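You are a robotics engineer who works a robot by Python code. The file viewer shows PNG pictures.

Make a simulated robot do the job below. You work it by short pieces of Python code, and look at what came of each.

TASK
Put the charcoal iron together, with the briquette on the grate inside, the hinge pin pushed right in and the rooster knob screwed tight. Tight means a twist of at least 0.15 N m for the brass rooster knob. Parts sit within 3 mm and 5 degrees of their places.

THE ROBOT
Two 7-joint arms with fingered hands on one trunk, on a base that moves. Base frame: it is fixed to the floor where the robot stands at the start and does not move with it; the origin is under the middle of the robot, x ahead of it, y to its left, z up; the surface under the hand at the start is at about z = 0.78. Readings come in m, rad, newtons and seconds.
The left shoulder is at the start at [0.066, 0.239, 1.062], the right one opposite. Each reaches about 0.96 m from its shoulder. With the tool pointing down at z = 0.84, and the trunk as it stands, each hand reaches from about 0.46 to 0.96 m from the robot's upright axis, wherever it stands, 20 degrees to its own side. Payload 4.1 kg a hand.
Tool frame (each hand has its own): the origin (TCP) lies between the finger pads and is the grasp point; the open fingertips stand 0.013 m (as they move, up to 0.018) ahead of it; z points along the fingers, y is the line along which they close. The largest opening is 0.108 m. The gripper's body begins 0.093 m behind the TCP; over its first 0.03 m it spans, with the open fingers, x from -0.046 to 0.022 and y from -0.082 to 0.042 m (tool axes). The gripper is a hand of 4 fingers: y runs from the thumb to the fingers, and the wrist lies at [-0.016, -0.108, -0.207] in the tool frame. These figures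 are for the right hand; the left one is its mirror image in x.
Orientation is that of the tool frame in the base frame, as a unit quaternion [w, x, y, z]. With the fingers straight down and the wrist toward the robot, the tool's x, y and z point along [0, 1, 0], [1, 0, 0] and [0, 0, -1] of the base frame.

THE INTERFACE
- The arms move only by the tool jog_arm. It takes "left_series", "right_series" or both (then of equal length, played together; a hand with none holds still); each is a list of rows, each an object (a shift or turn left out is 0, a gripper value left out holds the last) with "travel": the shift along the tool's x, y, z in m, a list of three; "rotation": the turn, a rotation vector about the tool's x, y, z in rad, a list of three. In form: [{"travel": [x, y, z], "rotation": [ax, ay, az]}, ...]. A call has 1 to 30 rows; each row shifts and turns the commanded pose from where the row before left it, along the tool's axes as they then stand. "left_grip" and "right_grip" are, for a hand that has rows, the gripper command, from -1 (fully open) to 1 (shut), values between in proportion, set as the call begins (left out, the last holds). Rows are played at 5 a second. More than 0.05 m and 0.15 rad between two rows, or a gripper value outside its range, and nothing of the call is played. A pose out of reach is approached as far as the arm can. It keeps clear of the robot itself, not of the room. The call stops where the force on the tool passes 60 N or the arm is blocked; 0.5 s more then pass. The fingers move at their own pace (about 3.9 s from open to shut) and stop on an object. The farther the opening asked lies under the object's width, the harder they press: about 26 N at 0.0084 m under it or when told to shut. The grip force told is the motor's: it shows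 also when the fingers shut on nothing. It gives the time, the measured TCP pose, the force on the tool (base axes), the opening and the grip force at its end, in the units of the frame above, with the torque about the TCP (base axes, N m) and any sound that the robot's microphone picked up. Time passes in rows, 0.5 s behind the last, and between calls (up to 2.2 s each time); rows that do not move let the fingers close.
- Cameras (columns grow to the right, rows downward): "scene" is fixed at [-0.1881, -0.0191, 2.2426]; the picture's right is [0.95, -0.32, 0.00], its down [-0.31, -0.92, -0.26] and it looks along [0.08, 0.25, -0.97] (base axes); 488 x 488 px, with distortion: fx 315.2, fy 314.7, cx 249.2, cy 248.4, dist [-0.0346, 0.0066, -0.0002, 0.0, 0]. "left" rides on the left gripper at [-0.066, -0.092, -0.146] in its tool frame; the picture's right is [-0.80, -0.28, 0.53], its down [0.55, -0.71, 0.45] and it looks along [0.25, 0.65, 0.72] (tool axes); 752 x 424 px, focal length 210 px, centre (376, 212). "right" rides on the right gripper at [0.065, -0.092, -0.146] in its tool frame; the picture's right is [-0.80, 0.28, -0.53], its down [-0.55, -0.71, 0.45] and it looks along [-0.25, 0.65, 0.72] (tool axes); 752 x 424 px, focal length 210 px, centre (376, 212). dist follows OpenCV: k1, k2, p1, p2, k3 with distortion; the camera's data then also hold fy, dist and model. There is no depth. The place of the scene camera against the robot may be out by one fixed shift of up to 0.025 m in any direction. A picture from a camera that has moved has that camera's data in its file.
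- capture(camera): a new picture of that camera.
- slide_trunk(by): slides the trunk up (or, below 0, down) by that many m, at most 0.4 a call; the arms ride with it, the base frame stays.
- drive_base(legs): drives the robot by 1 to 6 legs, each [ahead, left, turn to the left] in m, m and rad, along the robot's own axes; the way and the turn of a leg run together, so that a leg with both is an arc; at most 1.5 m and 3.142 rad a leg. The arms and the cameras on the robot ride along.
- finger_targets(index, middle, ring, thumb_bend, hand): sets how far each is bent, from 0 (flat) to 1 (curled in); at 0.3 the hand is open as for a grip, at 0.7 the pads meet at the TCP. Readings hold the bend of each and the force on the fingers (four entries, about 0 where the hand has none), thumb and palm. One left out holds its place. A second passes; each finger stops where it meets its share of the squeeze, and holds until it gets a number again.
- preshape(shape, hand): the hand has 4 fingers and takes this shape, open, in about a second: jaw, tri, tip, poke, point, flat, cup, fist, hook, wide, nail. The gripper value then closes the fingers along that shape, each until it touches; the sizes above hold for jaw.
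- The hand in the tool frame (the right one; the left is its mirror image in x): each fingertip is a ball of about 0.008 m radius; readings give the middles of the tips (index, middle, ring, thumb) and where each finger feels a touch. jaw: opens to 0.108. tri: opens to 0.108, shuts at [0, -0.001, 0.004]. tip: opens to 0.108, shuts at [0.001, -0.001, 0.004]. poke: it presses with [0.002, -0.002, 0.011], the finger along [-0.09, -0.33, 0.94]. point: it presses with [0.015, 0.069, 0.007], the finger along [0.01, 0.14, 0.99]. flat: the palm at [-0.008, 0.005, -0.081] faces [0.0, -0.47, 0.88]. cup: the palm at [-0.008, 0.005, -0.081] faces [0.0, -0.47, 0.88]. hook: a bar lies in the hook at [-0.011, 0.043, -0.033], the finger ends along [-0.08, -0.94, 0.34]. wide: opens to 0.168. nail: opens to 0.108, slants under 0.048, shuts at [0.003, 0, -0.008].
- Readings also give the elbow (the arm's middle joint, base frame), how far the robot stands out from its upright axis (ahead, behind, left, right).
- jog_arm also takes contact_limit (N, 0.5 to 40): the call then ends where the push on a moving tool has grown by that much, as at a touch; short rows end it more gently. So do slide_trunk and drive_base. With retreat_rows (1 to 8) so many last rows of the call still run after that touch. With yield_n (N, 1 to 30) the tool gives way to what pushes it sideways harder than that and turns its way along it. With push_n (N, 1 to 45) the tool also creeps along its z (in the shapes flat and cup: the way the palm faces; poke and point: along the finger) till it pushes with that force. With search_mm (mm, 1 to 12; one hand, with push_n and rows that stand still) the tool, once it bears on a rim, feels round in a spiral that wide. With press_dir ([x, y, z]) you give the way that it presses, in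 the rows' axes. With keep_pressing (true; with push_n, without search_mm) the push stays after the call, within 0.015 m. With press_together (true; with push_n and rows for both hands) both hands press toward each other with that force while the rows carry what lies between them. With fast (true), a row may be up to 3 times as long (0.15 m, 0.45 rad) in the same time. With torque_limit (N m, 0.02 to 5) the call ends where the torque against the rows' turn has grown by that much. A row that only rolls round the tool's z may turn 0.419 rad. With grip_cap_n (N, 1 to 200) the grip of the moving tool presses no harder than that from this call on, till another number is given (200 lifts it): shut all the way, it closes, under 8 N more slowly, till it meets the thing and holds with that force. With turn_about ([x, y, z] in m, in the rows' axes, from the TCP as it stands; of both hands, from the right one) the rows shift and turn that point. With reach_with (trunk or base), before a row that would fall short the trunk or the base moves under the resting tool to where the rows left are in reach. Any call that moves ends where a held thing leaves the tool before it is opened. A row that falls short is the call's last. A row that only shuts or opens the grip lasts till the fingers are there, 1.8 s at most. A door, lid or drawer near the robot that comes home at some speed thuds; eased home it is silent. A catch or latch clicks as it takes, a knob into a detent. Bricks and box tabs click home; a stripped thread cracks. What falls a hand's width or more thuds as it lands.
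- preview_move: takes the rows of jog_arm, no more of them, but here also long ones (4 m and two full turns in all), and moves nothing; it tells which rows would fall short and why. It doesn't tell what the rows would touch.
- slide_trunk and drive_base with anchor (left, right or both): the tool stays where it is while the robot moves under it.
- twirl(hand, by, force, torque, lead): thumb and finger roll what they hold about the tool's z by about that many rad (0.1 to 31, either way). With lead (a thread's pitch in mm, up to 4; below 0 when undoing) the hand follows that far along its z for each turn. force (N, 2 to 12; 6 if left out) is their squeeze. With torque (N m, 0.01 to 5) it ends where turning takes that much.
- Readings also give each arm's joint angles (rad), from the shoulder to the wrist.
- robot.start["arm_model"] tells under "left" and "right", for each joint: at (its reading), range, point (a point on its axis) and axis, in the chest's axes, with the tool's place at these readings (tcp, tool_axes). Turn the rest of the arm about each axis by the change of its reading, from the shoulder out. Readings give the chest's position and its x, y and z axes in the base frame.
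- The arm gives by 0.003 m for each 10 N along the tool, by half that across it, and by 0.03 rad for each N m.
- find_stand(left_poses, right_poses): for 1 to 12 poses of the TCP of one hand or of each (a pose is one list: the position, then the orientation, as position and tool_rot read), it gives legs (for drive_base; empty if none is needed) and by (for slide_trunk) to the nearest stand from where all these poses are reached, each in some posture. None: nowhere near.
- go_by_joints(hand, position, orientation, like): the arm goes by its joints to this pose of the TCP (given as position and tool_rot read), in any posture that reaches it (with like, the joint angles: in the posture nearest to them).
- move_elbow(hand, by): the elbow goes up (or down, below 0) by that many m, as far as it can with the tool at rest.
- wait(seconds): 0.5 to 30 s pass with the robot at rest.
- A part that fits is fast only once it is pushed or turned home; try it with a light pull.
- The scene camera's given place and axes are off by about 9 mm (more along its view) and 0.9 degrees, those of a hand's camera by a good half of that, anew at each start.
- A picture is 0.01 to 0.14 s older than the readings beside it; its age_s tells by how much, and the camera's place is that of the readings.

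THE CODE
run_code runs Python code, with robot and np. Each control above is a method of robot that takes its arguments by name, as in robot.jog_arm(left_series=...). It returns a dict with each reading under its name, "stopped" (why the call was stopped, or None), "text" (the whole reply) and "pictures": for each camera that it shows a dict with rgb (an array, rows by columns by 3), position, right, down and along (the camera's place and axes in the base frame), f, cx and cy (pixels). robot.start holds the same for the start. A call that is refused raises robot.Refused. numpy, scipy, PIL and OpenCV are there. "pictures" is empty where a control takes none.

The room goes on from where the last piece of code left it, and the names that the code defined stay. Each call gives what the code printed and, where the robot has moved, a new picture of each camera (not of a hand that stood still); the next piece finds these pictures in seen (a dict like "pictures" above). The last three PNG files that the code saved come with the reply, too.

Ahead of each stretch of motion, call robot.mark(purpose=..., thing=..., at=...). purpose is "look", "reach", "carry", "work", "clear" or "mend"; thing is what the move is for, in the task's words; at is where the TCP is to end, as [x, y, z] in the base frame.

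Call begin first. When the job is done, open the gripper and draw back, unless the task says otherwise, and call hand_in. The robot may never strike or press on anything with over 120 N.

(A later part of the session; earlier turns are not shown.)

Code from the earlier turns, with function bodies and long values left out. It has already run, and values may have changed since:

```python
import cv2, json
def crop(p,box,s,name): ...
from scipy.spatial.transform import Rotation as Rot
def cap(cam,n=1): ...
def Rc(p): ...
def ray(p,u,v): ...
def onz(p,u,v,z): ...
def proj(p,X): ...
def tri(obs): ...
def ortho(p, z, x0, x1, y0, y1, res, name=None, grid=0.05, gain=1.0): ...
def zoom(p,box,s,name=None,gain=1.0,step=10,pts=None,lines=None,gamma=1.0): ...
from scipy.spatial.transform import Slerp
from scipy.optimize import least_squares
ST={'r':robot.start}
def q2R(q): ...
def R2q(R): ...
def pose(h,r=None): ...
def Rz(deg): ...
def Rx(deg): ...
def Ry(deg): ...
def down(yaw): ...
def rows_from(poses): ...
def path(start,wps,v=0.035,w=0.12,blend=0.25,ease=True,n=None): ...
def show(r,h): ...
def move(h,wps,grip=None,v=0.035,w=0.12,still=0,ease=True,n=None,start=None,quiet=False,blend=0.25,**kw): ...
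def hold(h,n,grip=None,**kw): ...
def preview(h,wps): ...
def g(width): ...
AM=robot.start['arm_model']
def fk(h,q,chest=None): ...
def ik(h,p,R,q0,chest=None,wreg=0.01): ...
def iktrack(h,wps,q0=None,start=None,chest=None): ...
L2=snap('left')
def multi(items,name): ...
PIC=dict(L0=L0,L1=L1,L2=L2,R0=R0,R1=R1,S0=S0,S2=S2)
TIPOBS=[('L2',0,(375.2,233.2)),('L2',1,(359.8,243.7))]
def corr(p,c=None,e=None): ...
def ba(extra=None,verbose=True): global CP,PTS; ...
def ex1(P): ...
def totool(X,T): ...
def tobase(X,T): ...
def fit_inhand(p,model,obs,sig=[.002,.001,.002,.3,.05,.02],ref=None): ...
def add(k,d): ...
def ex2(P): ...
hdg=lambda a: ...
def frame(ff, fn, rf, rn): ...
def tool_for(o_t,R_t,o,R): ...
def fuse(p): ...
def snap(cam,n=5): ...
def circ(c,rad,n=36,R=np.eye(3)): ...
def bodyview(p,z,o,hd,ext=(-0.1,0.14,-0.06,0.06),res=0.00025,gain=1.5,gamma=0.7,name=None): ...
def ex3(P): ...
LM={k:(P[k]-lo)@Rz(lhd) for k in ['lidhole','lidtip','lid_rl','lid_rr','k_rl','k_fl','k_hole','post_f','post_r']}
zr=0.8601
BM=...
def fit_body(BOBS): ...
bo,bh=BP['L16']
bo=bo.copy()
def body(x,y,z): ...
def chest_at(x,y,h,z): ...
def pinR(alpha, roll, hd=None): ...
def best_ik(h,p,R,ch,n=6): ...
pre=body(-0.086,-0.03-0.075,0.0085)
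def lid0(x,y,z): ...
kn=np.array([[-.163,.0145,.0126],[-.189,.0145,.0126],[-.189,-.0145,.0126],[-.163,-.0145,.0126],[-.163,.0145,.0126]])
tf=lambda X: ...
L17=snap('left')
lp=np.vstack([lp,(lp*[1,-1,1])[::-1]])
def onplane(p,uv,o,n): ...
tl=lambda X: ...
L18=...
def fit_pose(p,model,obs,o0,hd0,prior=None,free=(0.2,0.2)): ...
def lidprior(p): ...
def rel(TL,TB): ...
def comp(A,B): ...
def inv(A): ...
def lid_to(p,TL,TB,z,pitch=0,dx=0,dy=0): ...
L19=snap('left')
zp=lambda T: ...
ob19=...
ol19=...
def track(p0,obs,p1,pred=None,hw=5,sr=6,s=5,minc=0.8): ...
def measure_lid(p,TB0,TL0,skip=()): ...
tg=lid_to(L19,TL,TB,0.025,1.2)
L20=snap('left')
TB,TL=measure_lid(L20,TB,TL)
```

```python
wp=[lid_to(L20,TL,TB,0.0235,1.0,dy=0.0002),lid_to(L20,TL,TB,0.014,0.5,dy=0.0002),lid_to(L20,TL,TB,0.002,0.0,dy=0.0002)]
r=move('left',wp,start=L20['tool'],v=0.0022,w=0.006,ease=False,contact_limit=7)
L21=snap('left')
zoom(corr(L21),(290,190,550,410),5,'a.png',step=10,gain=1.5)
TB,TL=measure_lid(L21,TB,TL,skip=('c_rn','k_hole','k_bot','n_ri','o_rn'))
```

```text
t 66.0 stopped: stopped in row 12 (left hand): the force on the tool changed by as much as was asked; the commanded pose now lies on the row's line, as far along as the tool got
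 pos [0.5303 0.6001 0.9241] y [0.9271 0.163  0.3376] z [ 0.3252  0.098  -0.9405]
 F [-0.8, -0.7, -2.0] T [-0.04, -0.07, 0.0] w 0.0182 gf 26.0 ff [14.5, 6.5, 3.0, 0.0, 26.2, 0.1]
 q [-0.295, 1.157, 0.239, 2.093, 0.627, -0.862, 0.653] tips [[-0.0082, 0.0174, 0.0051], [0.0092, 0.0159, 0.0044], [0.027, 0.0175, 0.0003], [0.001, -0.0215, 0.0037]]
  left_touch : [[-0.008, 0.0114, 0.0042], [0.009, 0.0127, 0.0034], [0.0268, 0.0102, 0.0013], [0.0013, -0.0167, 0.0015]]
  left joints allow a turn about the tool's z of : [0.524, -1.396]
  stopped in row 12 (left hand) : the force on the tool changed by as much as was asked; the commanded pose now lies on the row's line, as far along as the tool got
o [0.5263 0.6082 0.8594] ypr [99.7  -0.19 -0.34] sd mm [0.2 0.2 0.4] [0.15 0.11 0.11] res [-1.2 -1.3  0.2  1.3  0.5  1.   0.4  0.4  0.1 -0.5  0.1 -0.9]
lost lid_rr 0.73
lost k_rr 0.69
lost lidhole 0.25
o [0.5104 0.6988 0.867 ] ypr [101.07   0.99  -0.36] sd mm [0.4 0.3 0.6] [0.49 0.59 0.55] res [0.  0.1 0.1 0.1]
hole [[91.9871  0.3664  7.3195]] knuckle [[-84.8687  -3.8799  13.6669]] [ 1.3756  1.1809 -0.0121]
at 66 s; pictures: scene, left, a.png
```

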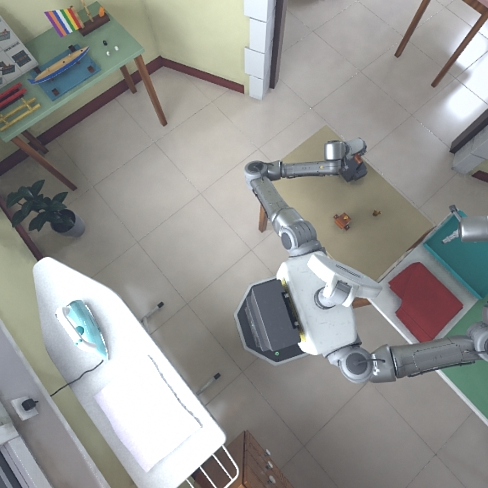

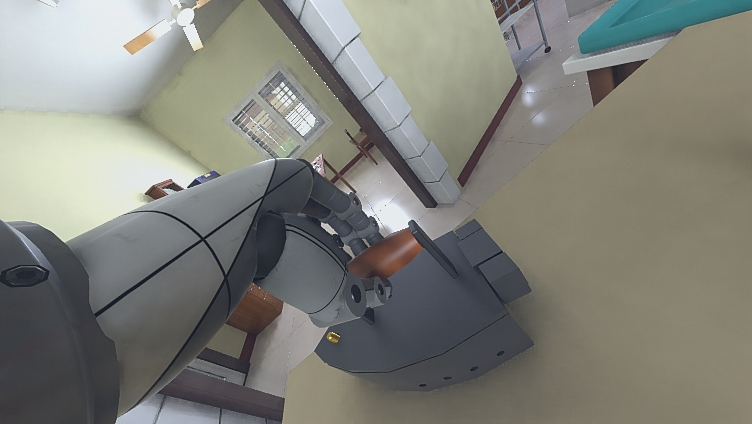

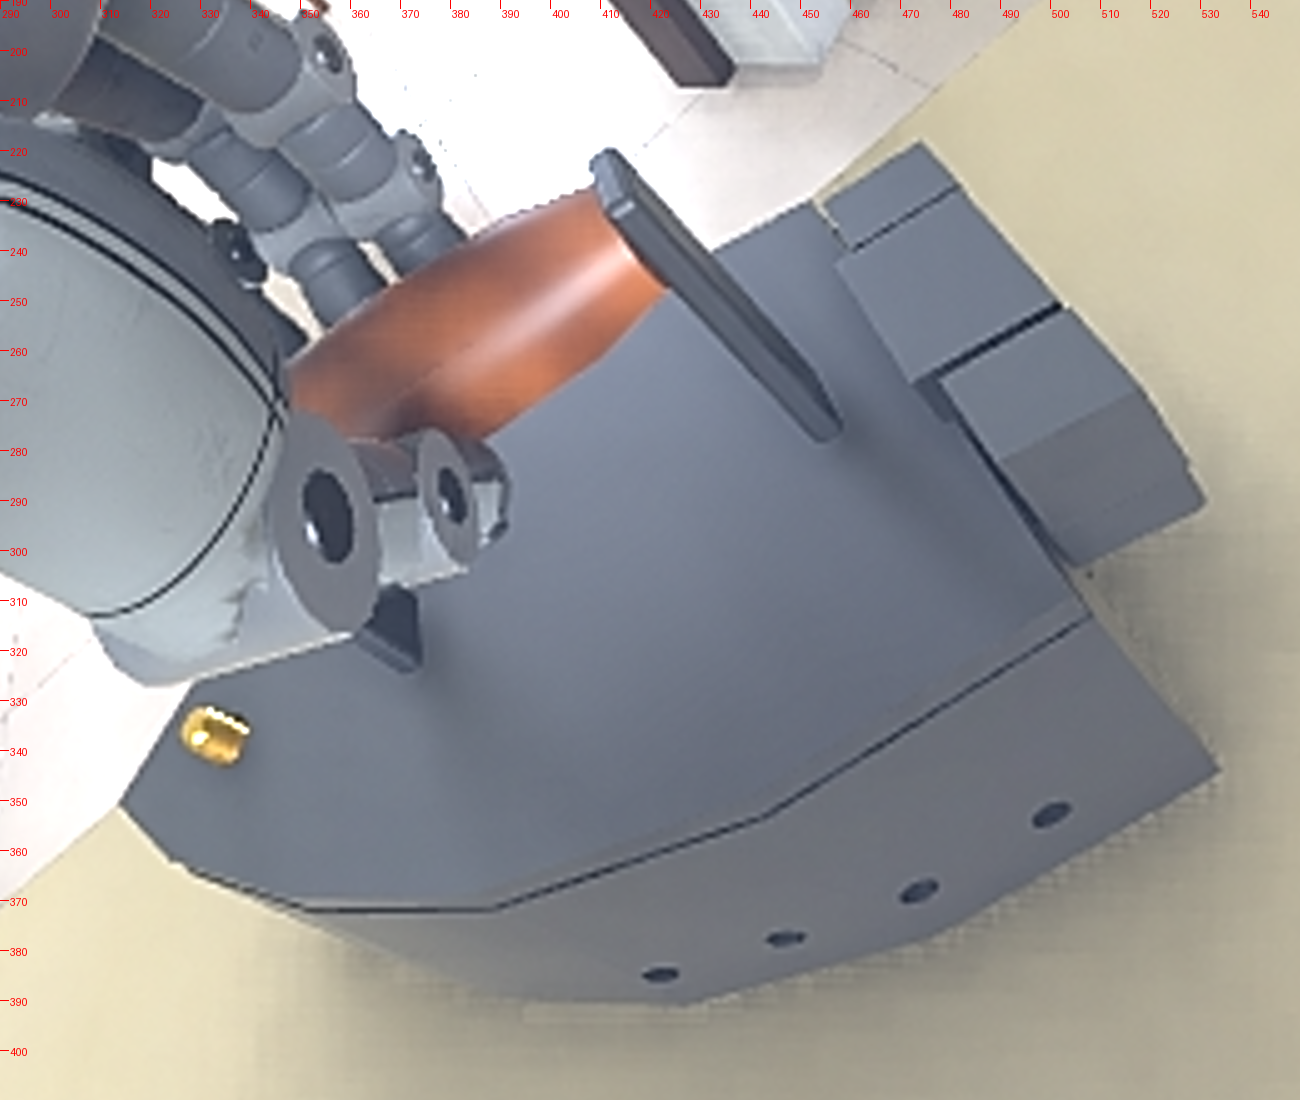

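```python
robot.mark(purpose='clear',thing='lid of the charcoal iron',at=[float(v) for v in pose('left')[0]])
r=hold('left',1,grip=g(0.06))
L22=snap('left')
zoom(corr(L22),(290,190,550,410),5,'a.png',step=10,gain=1.5)
pin=PTS['pin'].copy(); 
def drive_sim(h,T,q,s0,s1,n=6,z=1.16):
    for t in np.linspace(0,1,n+1)[1:]:
        s=np.array(s0)*(1-t)+np.array(s1)*t; ch=chest_at(*s,z); q,e,m=ik(h,T[0],T[1],q,ch)
    print(' drive',h,s,'q',q.round(2),'err %.3f margin %.2f'%(e,m),'elbow',fk(h,q,ch)[2][3].round(2),'wrist',fk(h,q,ch)[2][5].round(2)); return q
for psi in (45,70):
    print(psi)
    Rm=Slerp([0,1],Rot.from_matrix([down(psi),pinR(0,15)]))
    w=[(pin+[0,0,0.06],down(psi)),(pin+[0,0,-0.004],down(psi)),(pin+[0,0,0.08],down(psi)),([0.50,0.37,0.96],Rm(0.1).as_matrix())]
    preview('right',w); q=iktrack('right',w)
    q=drive_sim('right',(np.array(w[-1][0]),w[-1][1]),q,(0,0,0),(0.02,0.12,30))
    w2=[([0.64,0.44,0.95],Rm(0.5).as_matrix())]; q=iktrack('right',w2,q,(np.array(w[-1][0]),w[-1][1]),chest_at(0.02,0.12,30,1.16))
    q=drive_sim('right',(np.array(w2[-1][0]),w2[-1][1]),q,(0.02,0.12,30),(0.05,0.25,72))
    w3=[(pre+[0.015,0,0],pinR(0,15)),(body(-0.086,-0.04,0.0085),pinR(0,15))]; q=iktrack('right',w3,q,(np.array(w2[-1][0]),w2[-1][1]),chest_at(0.05,0.25,72,1.16))
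q=drive_sim('left',pose('left'),np.array(ST['r']['left_joint angles']),(0,0,0),(0.02,0.12,30)); q=drive_sim('left',pose('left'),q,(0.02,0.12,30),(0.05,0.25,72))
c=corr(L2)
for z in (0.2,0.3): print(z,np.array([onz(c,*uv,z) for uv in [(501,169),(556,138),(736,171),(743,262),(656,216),(580,164)]]))
c=corr(L17)
for z in (0.2,0.3): print(z,np.array([onz(c,*uv,z) for uv in [(637,168),(665,330)]]))
```

```text
t 67.8 stopped: None
 pos [0.5308 0.6004 0.9238] y [0.9271 0.164  0.3371] z [ 0.3258  0.0925 -0.9409]
 F [0.0, -0.6, 0.8] T [0.0, 0.0, -0.06] w 0.0584 gf 0.2 ff [0.1, 0.0, 0.0, 0.0, 0.0, 0.0]
 q [-0.293, 1.159, 0.237, 2.087, 0.634, -0.86, 0.653] tips [[-0.0093, 0.0379, 0.0031], [0.0092, 0.0372, 0.0037], [0.0267, 0.038, -0.0001], [0.0035, -0.0378, 0.0029]]
  left_mean force : [-0.34, -0.3, -0.44]
  right_mean force : [-0.28, 0.0, 0.07]
  left joints allow a turn about the tool's z of : [0.524, -1.396]
45
every row is in reach
right fingertips at the last pose, as now bent (base frame): [[0.532, 0.42, 0.953], [0.547, 0.408, 0.95], [0.561, 0.396, 0.952], [0.464, 0.319, 0.963]]
[0.386  0.3363 0.9352] q [ 1.69 -0.06 -1.27  1.48 -2.15  1.26 -1.97] err 0.000 margin 0.34 elbow [ 0.44 -0.06  1.19]
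[0.386  0.3363 0.8712] q [ 1.61 -0.1  -1.37  1.46 -2.24  1.2  -1.93] err 0.000 margin 0.30 elbow [ 0.43 -0.06  1.15]
[0.386  0.3363 0.9552] q [ 1.72 -0.05 -1.24  1.48 -2.13  1.28 -1.98] err 0.000 margin 0.35 elbow [ 0.44 -0.06  1.2 ]
[0.5  0.37 0.96] q [ 1.62 -0.1  -1.12  0.97 -1.91  1.12 -2.55] err 0.000 margin 0.30 elbow [ 0.43 -0.06  1.16]
 drive right [ 0.02  0.12 30.  ] q [ 1.34  0.85 -1.11  1.95 -2.    1.29 -2.01] err 0.000 margin 0.56 elbow [ 0.6  -0.03  1.17] wrist [0.47 0.27 1.17]
[0.64 0.44 0.95] q [ 1.12  0.5  -0.62  0.9  -1.57  1.45 -2.97] err 0.092 margin 0.03 elbow [0.57 0.05 1.05]
 drive right [ 0.05  0.25 72.  ] q [-0.37  1.09  0.63  1.68 -1.33  1.53 -2.94] err 0.000 margin 0.06 elbow [0.6  0.06 1.01] wrist [0.76 0.33 1.12]
[0.6614 0.5441 0.8686] q [ 0.21  0.72  0.47  0.91 -1.31  1.98 -2.97] err 0.234 margin 0.03 elbow [0.58 0.26 0.89]
[0.5825 0.5322 0.8686] q [ 0.13  0.6   0.47  1.13 -1.3   1.98 -2.97] err 0.080 margin 0.03 elbow [0.54 0.25 0.86]
70
right hand would fall short: row 4 (row 4: joint 7 at its end (1 is at the shoulder); short by 0.024 m and 0.035 rad; another posture of the arm reaches the last pose; with reach_with the robot looks for a place from which the rows are in reach)
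right fingertips at the last pose, as now bent (base frame): [[0.51, 0.429, 0.955], [0.528, 0.424, 0.952], [0.545, 0.418, 0.953], [0.486, 0.309, 0.962]]
[0.386  0.3363 0.9352] q [ 1.59  0.   -1.24  1.45 -1.99  1.05 -2.53] err 0.000 margin 0.40 elbow [ 0.45 -0.09  1.16]
[0.386  0.3363 0.8712] q [ 1.5  -0.03 -1.33  1.42 -2.08  0.97 -2.52] err 0.000 margin 0.37 elbow [ 0.44 -0.09  1.12]
[0.386  0.3363 0.9552] q [ 1.62  0.01 -1.22  1.45 -1.97  1.07 -2.54] err 0.000 margin 0.41 elbow [ 0.45 -0.09  1.17]
[0.5  0.37 0.96] q [ 1.65 -0.04 -1.27  0.96 -1.57  0.93 -2.97] err 0.086 margin 0.03 elbow [ 0.44 -0.07  1.17]
 drive right [ 0.02  0.12 30.  ] q [ 1.41  0.94 -1.27  1.87 -1.73  0.95 -2.53] err 0.000 margin 0.47 elbow [ 0.6  -0.05  1.2 ] wrist [0.51 0.26 1.17]
[0.64 0.44 0.95] q [ 1.09  0.52 -0.61  1.   -1.57  1.44 -2.97] err 0.294 margin 0.03 elbow [0.57 0.04 1.05]
 drive right [ 0.05  0.25 72.  ] q [-0.05  0.84  0.79  1.65 -1.57  1.98 -2.97] err 0.126 margin 0.03 elbow [0.59 0.16 0.92] wrist [0.77 0.35 1.12]
[0.6614 0.5441 0.8686] q [ 0.21  0.72  0.47  0.91 -1.31  1.98 -2.97] err 0.234 margin 0.03 elbow [0.58 0.26 0.89]
[0.5825 0.5322 0.8686] q [ 0.13  0.6   0.47  1.13 -1.3   1.98 -2.97] err 0.080 margin 0.03 elbow [0.54 0.25 0.86]
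 drive left [ 0.02  0.12 30.  ] q [ 0.6   0.67 -0.59  2.06  0.37 -1.22  0.66] err 0.000 margin 0.45 elbow [0.07 0.65 0.93] wrist [0.36 0.58 1.08]
 drive left [ 0.05  0.25 72.  ] q [ 0.96 -0.13 -1.1   1.68  0.29 -1.16  0.62] err 0.000 margin 0.27 elbow [0.06 0.64 0.94] wrist [0.36 0.58 1.08]
0.2 [[ 0.0857 -0.2987  0.2   ]
 [-0.1328 -0.2947  0.2   ]
 [-0.3004  0.0738  0.2   ]
 [-0.1278  0.2539  0.2   ]
 [-0.1044  0.0974  0.2   ]
 [-0.1043 -0.1489  0.2   ]]
0.3 [[ 0.1179 -0.2312  0.3   ]
 [-0.0747 -0.2276  0.3   ]
 [-0.2224  0.0973  0.3   ]
 [-0.0703  0.256   0.3   ]
 [-0.0497  0.118   0.3   ]
 [-0.0496 -0.0991  0.3   ]]
0.2 [[ 0.1074 -0.3197  0.2   ]
 [ 0.1145  0.2363  0.2   ]]
0.3 [[ 0.1145 -0.2059  0.3   ]
 [ 0.1206  0.2783  0.3   ]]
at 68 s; pictures: scene, left, a.png
```

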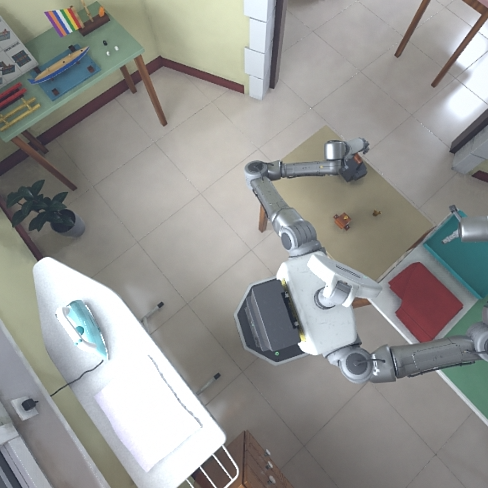

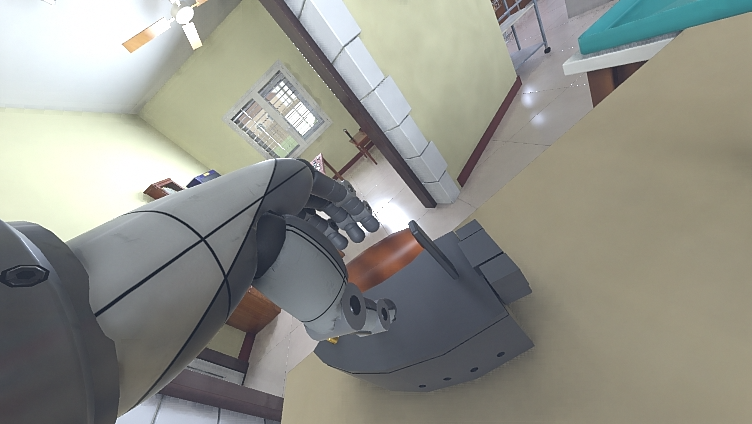

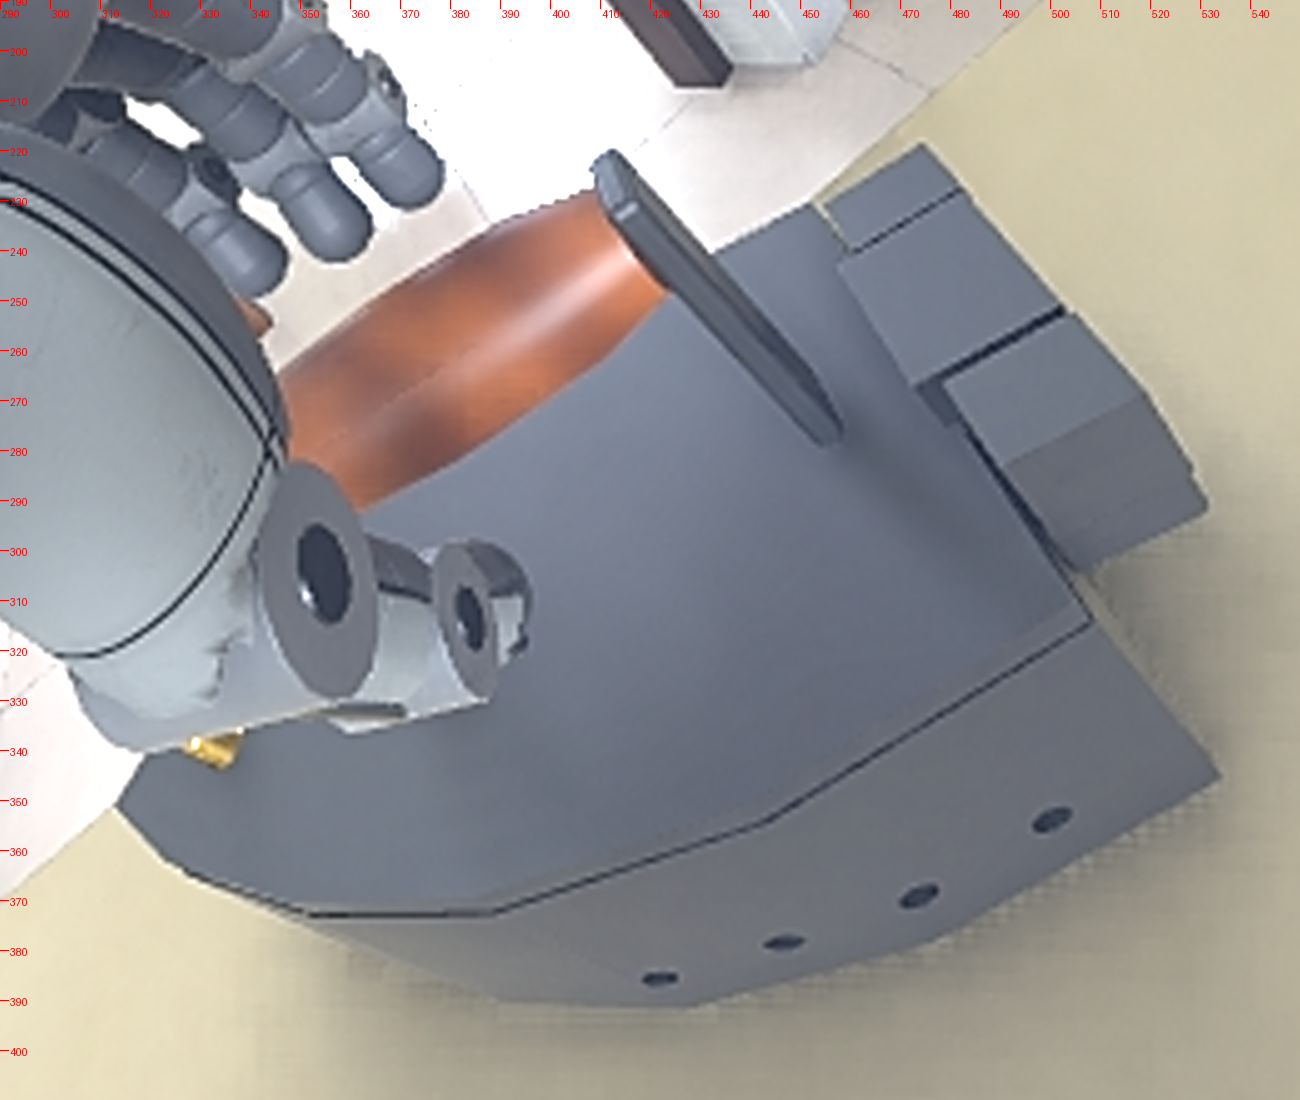

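```python
def ik_elb(h,p,R,q0,ch,ez):
    def f(q):
        pp,RR,pts=fk(h,q,ch); return np.concatenate([(pp-p)*5,Rot.from_matrix(RR.T@R).as_rotvec(),[(pts[3][2]-ez)*1]])
    s=least_squares(f,q0); return s.x,np.linalg.norm(s.fun)
rg=np.array(AM['right']['range'])
for st in [(0.05,0.25,72)]:
  ch=chest_at(*st,1.16)
  for ro in (0,20,40,60,75):
    for ez in (0.93,0.98,1.03,1.10):
        q,e=ik_elb('right',pre,pinR(0,ro),np.array([0.55,0.99,-0.25,1.15,2.35,-1.76,0.41]),ch,ez)
        print(ro,ez,q.round(2),'err %.3f'%e,'B margin %.2f'%np.min(np.minimum(q-rg[:,0],rg[:,1]-q)),' A q7 %.2f'%(q[6]-np.pi))
```

```text
0 0.93 [ 0.27  0.84  0.31  1.    2.25 -1.96  0.04] err 0.000 B margin 0.05  A q7 -3.10
0 0.98 [ 0.29  1.03 -0.11  0.93  2.57 -1.82 -0.15] err 0.000 B margin 0.18  A q7 -3.29
0 1.03 [ 0.43  1.17 -0.61  0.86  2.91 -1.77 -0.35] err 0.000 B margin -0.05  A q7 -3.49
0 1.1 [ 1.03  1.13 -2.22  0.65  3.9  -1.97 -0.8 ] err 0.005 B margin -1.04  A q7 -3.94
20 0.93 [ 0.24  0.85  0.34  1.14  2.08 -1.94  0.36] err 0.000 B margin 0.06  A q7 -2.78
20 0.98 [ 0.23  1.04 -0.    1.1   2.36 -1.77  0.21] err 0.000 B margin 0.23  A q7 -2.93
20 1.03 [ 0.32  1.19 -0.38  1.05  2.63 -1.67  0.04] err 0.000 B margin 0.24  A q7 -3.10
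20 1.1 [ 0.68  1.33 -1.19  0.96  3.08 -1.63 -0.25] err 0.000 B margin -0.22  A q7 -3.39
40 0.93 [ 0.26  0.84  0.36  1.24  1.91 -2.03  0.68] err 0.000 B margin -0.02  A q7 -2.46
40 0.98 [ 0.23  1.03  0.05  1.21  2.16 -1.82  0.56] err 0.000 B margin 0.18  A q7 -2.58
40 1.03 [ 0.29  1.19 -0.26  1.17  2.39 -1.68  0.43] err 0.000 B margin 0.32  A q7 -2.71
40 1.1 [ 0.56  1.36 -0.88  1.11  2.74 -1.56  0.19] err 0.000 B margin 0.12  A q7 -2.95
60 0.93 [ 0.31  0.81  0.37  1.28  1.74 -2.18  0.97] err 0.000 B margin -0.18  A q7 -2.17
60 0.98 [ 0.28  1.02  0.06  1.26  1.99 -1.95  0.88] err 0.000 B margin 0.06  A q7 -2.26
60 1.03 [ 0.32  1.18 -0.23  1.23  2.2  -1.79  0.78] err 0.000 B margin 0.22  A q7 -2.37
60 1.1 [ 0.55  1.36 -0.77  1.19  2.51 -1.61  0.58] err 0.000 B margin 0.36  A q7 -2.56
75 0.93 [ 0.38  0.78  0.37  1.27  1.61 -2.34  1.16] err 0.000 B margin -0.33  A q7 -1.98
75 0.98 [ 0.34  0.99  0.05  1.26  1.89 -2.08  1.1 ] err 0.000 B margin -0.07  A q7 -2.04
75 1.03 [ 0.38  1.16 -0.25  1.24  2.1  -1.9   1.01] err 0.000 B margin 0.11  A q7 -2.13
75 1.1 [ 0.59  1.34 -0.78  1.21  2.38 -1.7   0.84] err 0.000 B margin 0.30  A q7 -2.30
at 68 s; pictures: none, as the robot has not moved
```

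```python
psi=35; RI=pinR(0,42)
Rm=Slerp([0,1],Rot.from_matrix([down(psi),RI]))
w=[(pin+[0,0,0.05],down(psi)),(pin+[0,0,-0.004],down(psi)),(pin+[0,0,0.08],down(psi)),([0.50,0.37,0.955],Rm(0.1).as_matrix())]
preview('right',w); q=iktrack('right',w)
s1=(0.03,0.15,38); s2=(0.05,0.25,72)
q=drive_sim('right',(np.array(w[-1][0]),w[-1][1]),q,(0,0,0),s1)
w2=[([0.63,0.44,0.94],Rm(0.45).as_matrix())]; q=iktrack('right',w2,q,(np.array(w[-1][0]),w[-1][1]),chest_at(*s1,1.16))
q=drive_sim('right',(np.array(w2[-1][0]),w2[-1][1]),q,s1,s2)
w3=[(pre+[0.015,0,0],RI),(body(-0.086,-0.04,0.0085),RI)]; q=iktrack('right',w3,q,(np.array(w2[-1][0]),w2[-1][1]),chest_at(*s2,1.16))
robot.mark(purpose='reach',thing='hinge pin',at=[float(pin[0]),float(pin[1]),0.871])
r=robot.preshape(shape='tri',hand='right'); ST['r']=r
r=move('right',[(pin+[0.01,-0.01,0.11],down(psi-3)),(pin+[0,0,0.05],down(psi))],grip=g(0.04),blend=0.5)
R3=snap('right',8); print(r['right_elbow'])
zoom(corr(R3),(100,100,480,380),3,'a.png',step=20,gain=1.3,pts=[PTS[k] for k in ['pin','blk1','blk2','blk3','blk4','scr1','scr2']]+list(tobase(R3['tips'],R3['tool'])))
```

```text
every row is in reach
right fingertips at the last pose, as now bent (base frame): [[0.542, 0.413, 0.945], [0.554, 0.398, 0.943], [0.565, 0.384, 0.946], [0.455, 0.327, 0.961]]
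[0.386  0.3363 0.9252] q [ 1.71 -0.1  -1.29  1.46 -2.19  1.35 -1.78] err 0.000 margin 0.30 elbow [ 0.43 -0.04  1.19]
[0.386  0.3363 0.8712] q [ 1.64 -0.14 -1.38  1.43 -2.26  1.3  -1.75] err 0.000 margin 0.26 elbow [ 0.42 -0.04  1.16]
[0.386  0.3363 0.9552] q [ 1.75 -0.08 -1.25  1.46 -2.15  1.38 -1.8 ] err 0.000 margin 0.32 elbow [ 0.43 -0.05  1.2 ]
[0.5   0.37  0.955] q [ 1.66 -0.14 -1.14  0.94 -1.98  1.2  -2.33] err 0.000 margin 0.26 elbow [ 0.42 -0.04  1.17]
 drive right [ 0.03  0.15 38.  ] q [ 1.33  1.05 -1.13  2.16 -2.01  1.43 -1.68] err 0.000 margin 0.36 elbow [0.63 0.01 1.19] wrist [0.46 0.29 1.17]
[0.63 0.44 0.94] q [ 1.14  0.87 -0.95  1.24 -1.45  1.34 -2.59] err 0.000 margin 0.42 elbow [0.62 0.04 1.11]
 drive right [ 0.05  0.25 72.  ] q [ 1.18  2.14 -1.83  1.92 -0.8   0.73 -2.97] err 0.001 margin 0.03 elbow [0.62 0.09 1.3 ] wrist [0.71 0.36 1.14]
[0.6614 0.5441 0.8686] q [ 0.33  0.95 -0.01  0.72 -1.21  1.98 -2.97] err 0.145 margin 0.03 elbow [0.63 0.28 0.96]
[0.5825 0.5322 0.8686] q [ 0.11  0.89  0.09  1.15 -1.16  1.83 -2.75] err 0.000 margin 0.18 elbow [0.6  0.22 0.93]
t 72.9 stopped: None
 pos [0.3851 0.3344 0.9261] y [ 0.8194  0.5732 -0.0017] z [ 0.0017 -0.0054 -1.    ]
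 F [-0.5, 0.5, 0.5] T [-0.03, 0.01, -0.01] w 0.0401 gf 0.1 ff [0.0, 0.0, 0.0, 0.0, 0.0, 0.0]
 q [1.831, -0.079, -1.384, 1.47, -2.084, 1.255, -1.7] tips [[0.0087, 0.0275, 0.0041], [-0.0101, 0.0272, 0.0034], [-0.0269, -0.008, -0.0607], [-0.0019, -0.0281, 0.0025]]
  right joints allow a turn about the tool's z of : [0.0, -0.873]
[0.4251, -0.0411, 1.2274]
at 73 s; pictures: scene, right, a.png
```

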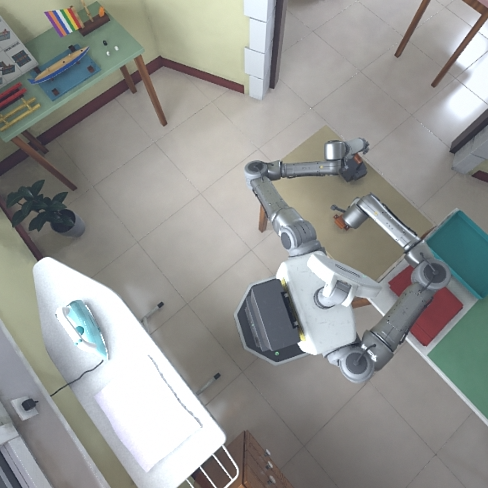

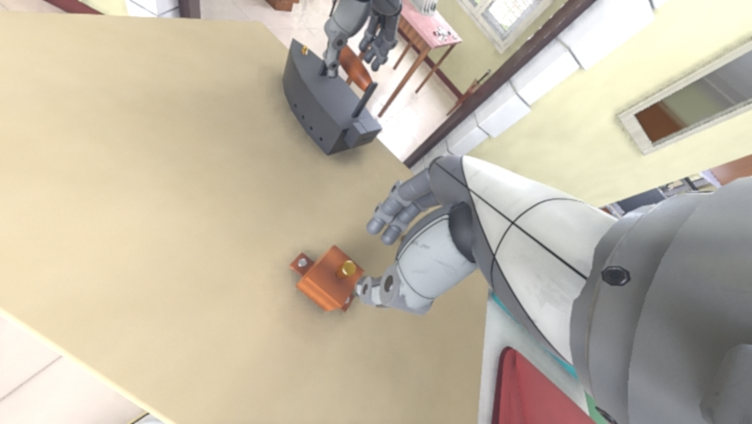

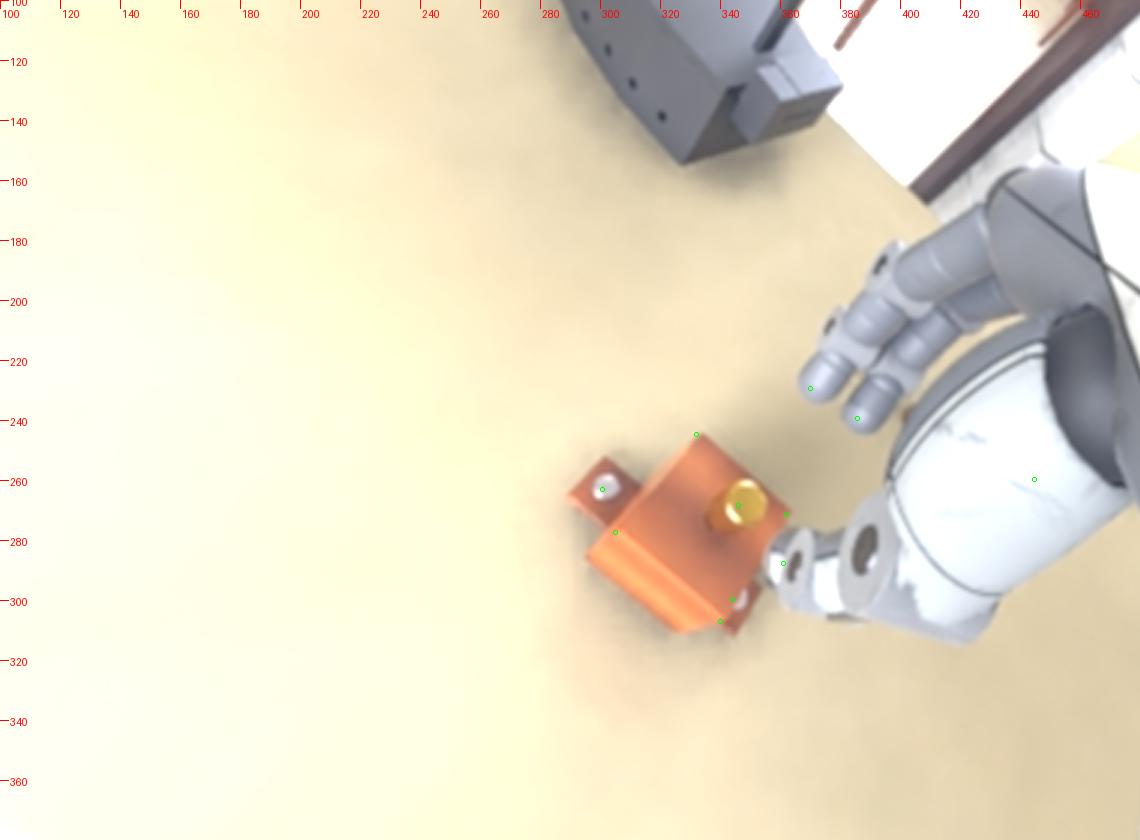

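```python
zoom(R3,(280,205,410,320),9,'a.png',gain=1.1)
zoom(R3,(275,30,405,165),8,'b.png',gain=1.3)
```

```text
at 73 s; pictures: a.png, b.png
```

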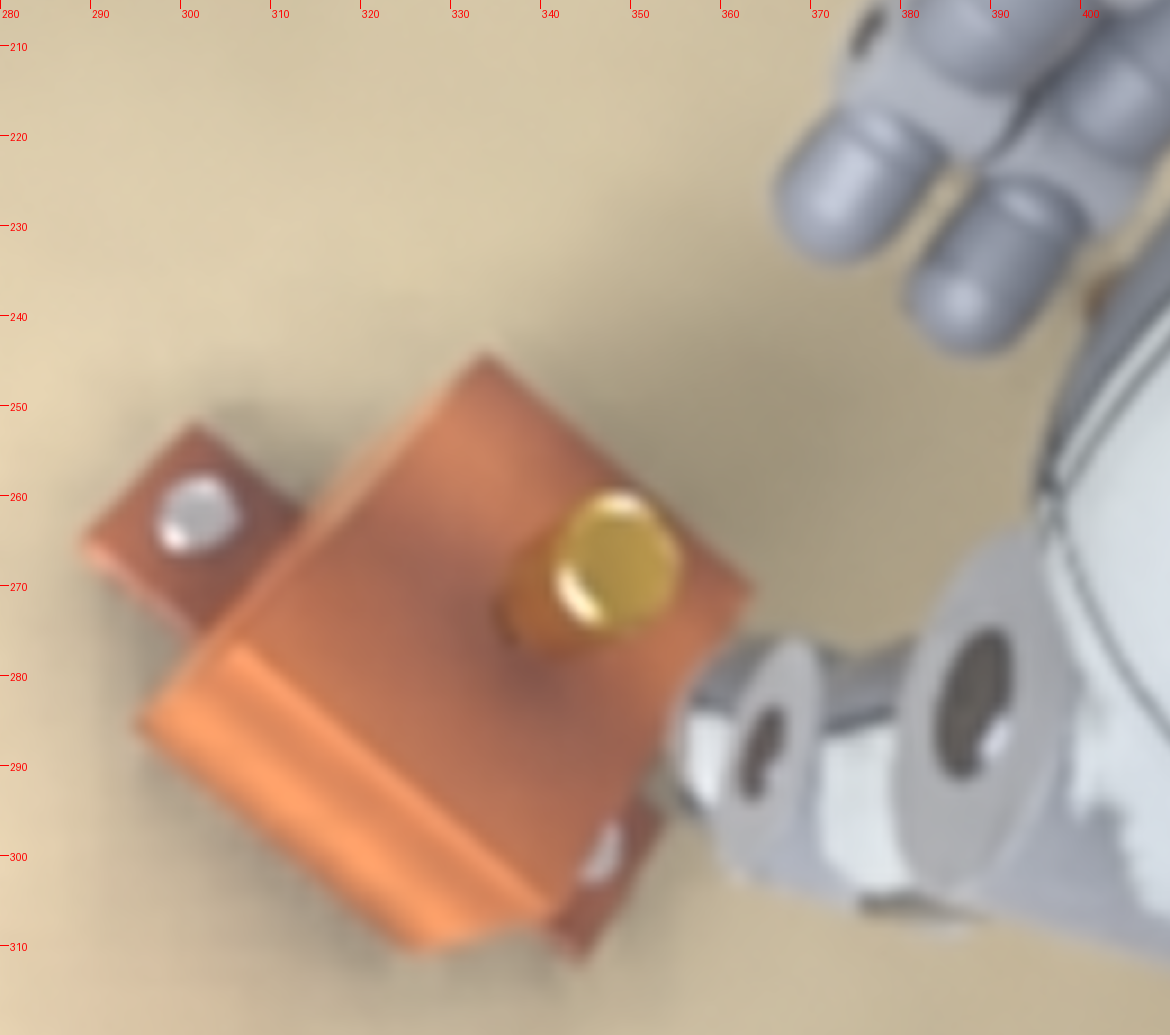

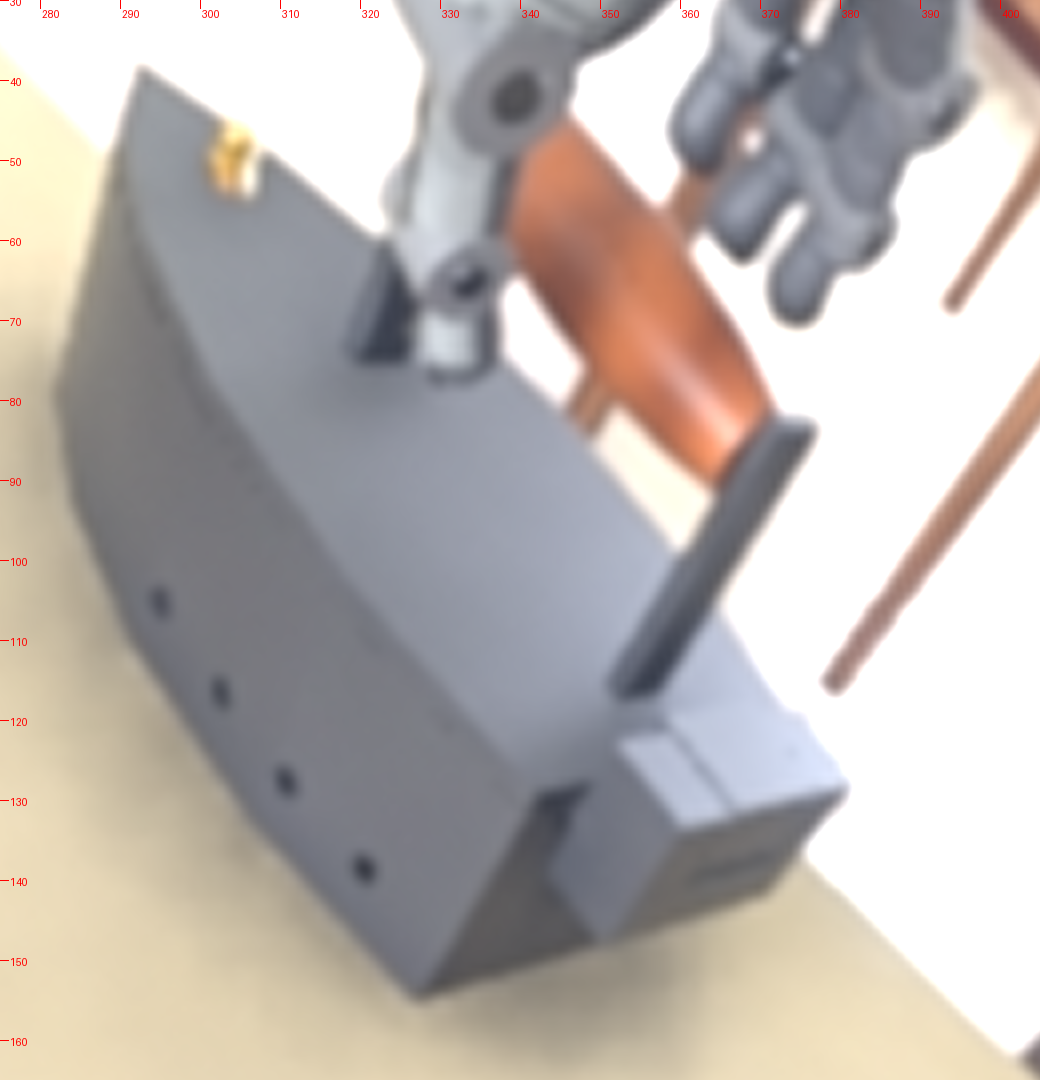

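```python
PIC.update(R3=R3,L22=L22)
add('R3',dict(pin=(348.5,267.3),blk4=(333.8,243.4),blk1=(364.3,270.3),blk3=(306.3,276.6),blk2=(341.8,305.8),scr1=(302,262.2),ft1=(301.6,251.4),ft2=(288.8,264.8),
  i_v1=(320.6,138.6),i_v2=(310.8,127.5),i_v3=(302.6,116.5),i_v4=(295,105.2),i_b_rn=(327,155.3),i_n_ro=(360,133.6),i_n_fo=(352,122),i_f_ro=(381.4,128.3),i_tip=(292.4,37.6)))
add('L22',dict(i_v1=(500.4,353.8),i_v2=(473.8,369.1),i_v3=(446.8,378.4),i_v4=(422,385.7),i_b_rn=(534.2,345),i_n_ro=(519.2,268.4),i_n_fo=(491,282.8),i_f_ro=(474.2,218.4),i_tip=(313,350.8)))
TIPOBS+=[('R3',0,(373,227.5)),('R3',1,(387.6,237.6))]
ba(ex3,verbose=['pin','blk1','i_v1','i_v4','i_n_ro','i_f_ro','i_tip','i_b_rn'])
pin=PTS['pin'].copy(); print(totool(onz(corr(R3),348.5,267.3,pin[2]),R3['tool']),totool(pin,R3['tool']))
c=CP['L14']; 
zoom(c,(590,0,660,70),12,'a.png',gain=1.3,lines=[circ(pin,0.007),circ(pin-[0,0,0.018],0.007),circ(pin-[0,0,0.025],0.003),circ(pin-[0,0,0.022],0.0025)])
```

```text
cost 83.0320360871567 n 295
left [ 0.0021 -0.005   0.0047  0.0001 -0.0053  0.0023] [0.0007 0.0007 0.001  0.0014 0.0016 0.0011]
right [ 0.0017 -0.0028 -0.0038 -0.005  -0.0015  0.0016] [0.0011 0.001  0.0012 0.0025 0.0033 0.002 ]
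scene [-0.0036  0.0055 -0.0167 -0.0018 -0.0096 -0.0122] [0.011  0.0106 0.0092 0.0067 0.0073 0.0049]
pin [0.3861 0.3363 0.8754] sd [0.0004 0.0005 0.0012] max px 0.4
blk1 [0.4175 0.3233 0.8505] sd [0.0004 0.0005 0.0012] max px 0.4
i_v1 [0.4858 0.5511 0.8196] sd [0.0011 0.0009 0.0023] max px 0.2
i_v4 [0.4724 0.6239 0.82  ] sd [0.0011 0.0017 0.0026] max px 0.2
i_b_rn [0.4931 0.5274 0.8031] sd [0.0011 0.0007 0.0023] max px 0.3
i_n_ro [0.5112 0.5075 0.8799] sd [0.0013 0.0006 0.0019] max px 0.1
i_f_ro [0.5732 0.5194 0.8786] sd [0.002  0.0007 0.002 ] max px 0.5
i_tip [0.5025 0.73   0.8683] sd [0.0021 0.0044 0.0032] max px 0.2
[[0.0004 0.0023 0.0513]] [[0.0009 0.0021 0.0513]]
at 73 s; pictures: a.png
```

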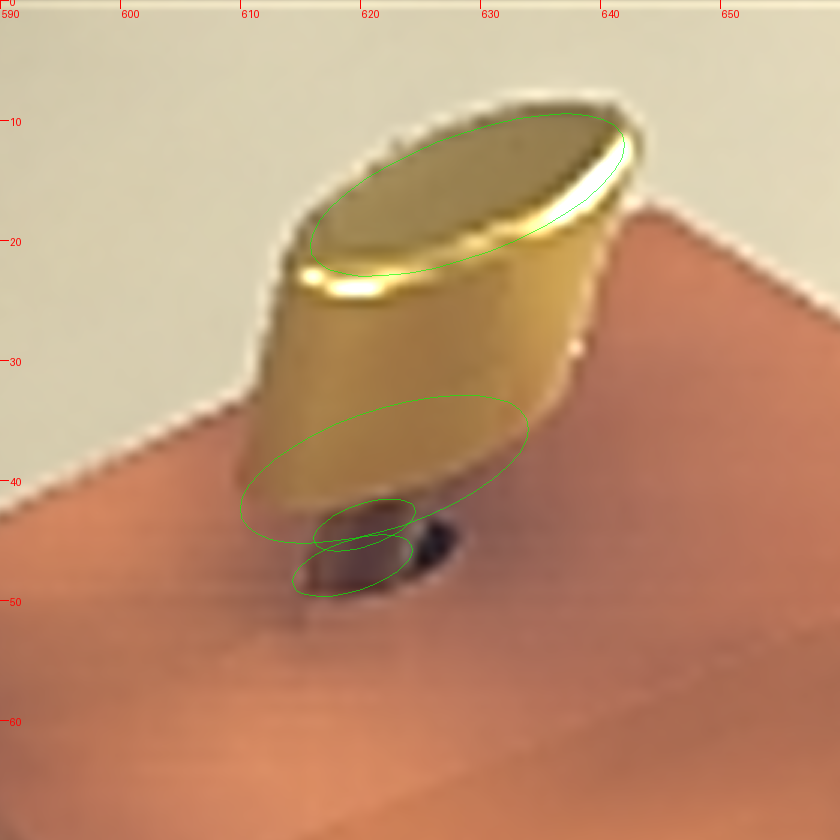

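```python
r=move('right',[([0.3855,0.3363,0.895],down(psi)),([0.3855,0.3363,0.8715],down(psi))],start=R3['tool'],grip=g(0.03),v=0.014)
R4=snap('right',6)
r=hold('right',1,grip=1)
R5=snap('right',6)
multi([(corr(R4),(315,205,415,310),6,dict(gain=1.1,pts=[pin])),(corr(R5),(315,205,415,310),6,dict(gain=1.1,pts=[pin]))],'a.png')
```

```text
t 74.5 stopped: None
 pos [0.3865 0.3365 0.8701] y [0.8204 0.5717 0.0045] z [ 0.0036  0.0026 -1.    ]
 F [0.3, 0.9, -0.1] T [-0.04, -0.01, -0.01] w 0.0294 gf 0.1 ff [0.1, 0.1, 0.0, 0.0, 0.0, 0.0]
 q [1.731, -0.129, -1.445, 1.44, -2.192, 1.225, -1.672] tips [[0.0082, 0.0232, 0.0055], [-0.01, 0.0226, 0.004], [-0.0269, -0.008, -0.0607], [-0.0007, -0.023, 0.0034]]
  right joints allow a turn about the tool's z of : [0.0, -0.873]
t 76.4 stopped: None
 pos [0.3865 0.3366 0.87  ] y [0.8204 0.5717 0.0045] z [ 0.0036  0.0026 -1.    ]
 F [0.1, 1.4, 0.9] T [0.03, 0.0, -0.03] w 0.005 gf 17.9 ff [11.4, 10.9, 0.0, 0.0, 15.9, 0.0]
 q [1.731, -0.129, -1.445, 1.44, -2.192, 1.225, -1.672] tips [[0.0092, 0.0062, 0.0047], [-0.0088, 0.0072, 0.0042], [-0.027, -0.0082, -0.064], [0.0004, -0.0155, 0.0034]]
  left_mean force : [0.06, 0.02, -0.19]
  right_mean force : [0.08, 0.08, 0.18]
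  right_touch : [[0.0053, 0.0034, 0.005], [-0.0066, 0.0042, 0.0041], None, [-0.0002, -0.0102, 0.0033]]
  right joints allow a turn about the tool's z of : [0.0, -0.873]
at 76 s; pictures: scene, right, a.png
```

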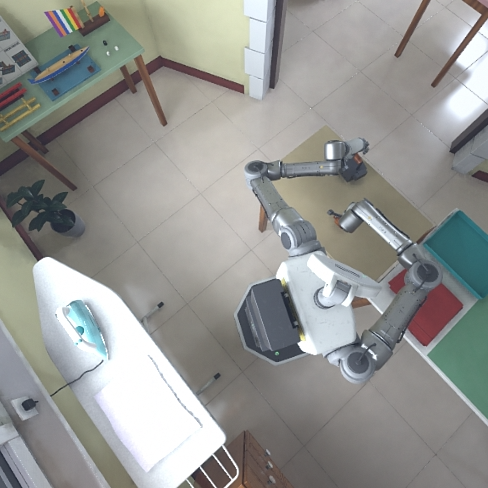

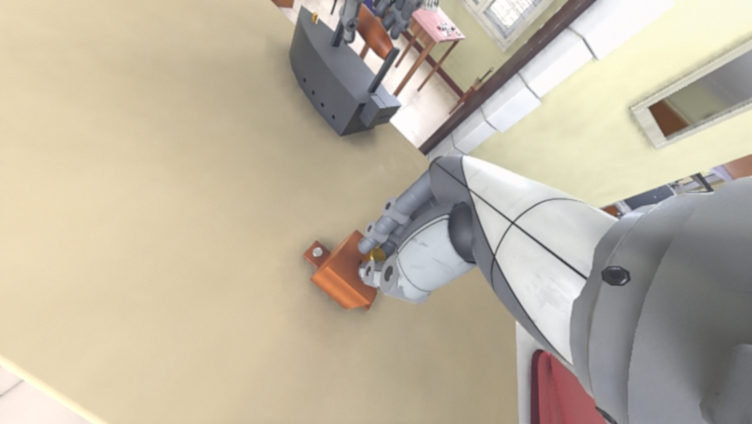

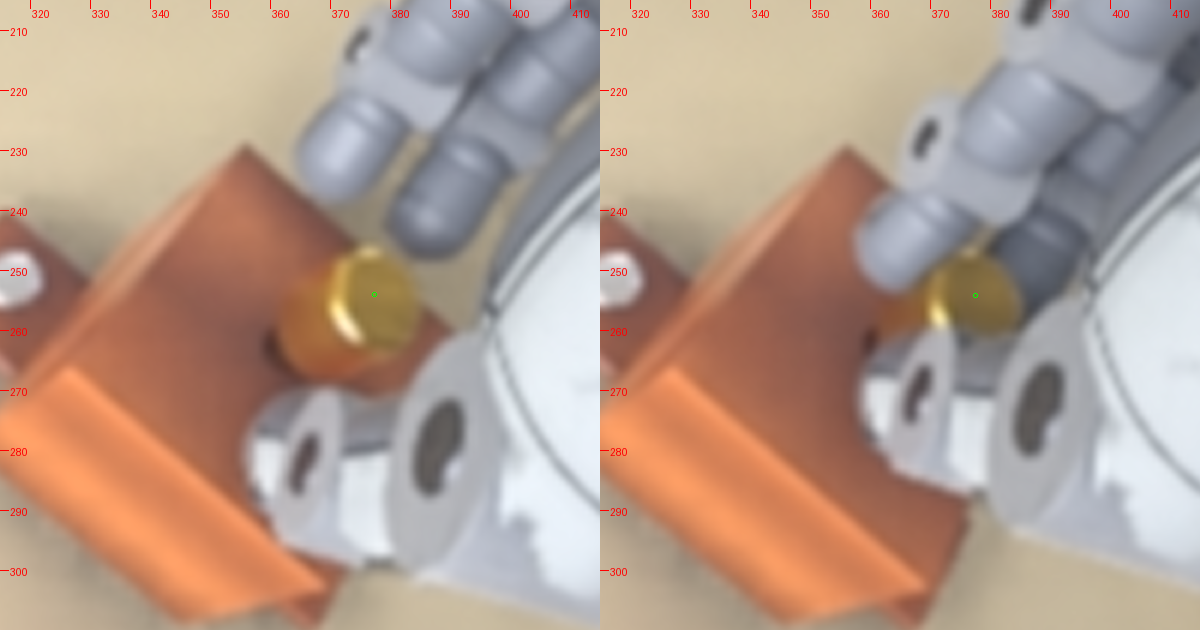

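```python
robot.mark(purpose='carry',thing='hinge pin',at=[float(v) for v in pre])
p,R=pose('right')
r=move('right',[(p+[0,0,0.075],R)],v=0.005,ease=False,contact_limit=10)
R6=snap('right',8)
zoom(corr(R6),(300,205,415,320),8,'a.png',gain=1.1,lines=[tobase([[0,-0.002,0],[0,-0.002,0.068]],R6['tool'])])
```

```text
t 79.9 stopped: None
 pos [0.3867 0.3371 0.9465] y [0.8204 0.5717 0.0045] z [ 0.0036  0.0026 -1.    ]
 F [-0.1, 0.5, -0.8] T [0.01, 0.0, -0.03] w 0.0047 gf 18.5 ff [7.1, 10.5, 0.1, 0.1, 13.7, 0.0]
 q [1.908, -0.058, -1.401, 1.47, -2.014, 1.213, -1.686] tips [[0.0105, 0.0034, 0.0037], [-0.011, 0.0087, 0.0039], [-0.0271, -0.0037, -0.071], [-0.0011, -0.0138, 0.0021]]
  right_touch : [[0.006, 0.0021, 0.0042], [-0.0079, 0.0054, 0.0041], None, [-0.0009, -0.0086, 0.0025]]
  right joints allow a turn about the tool's z of : [0.0, -0.873]
at 80 s; pictures: scene, right, a.png
```

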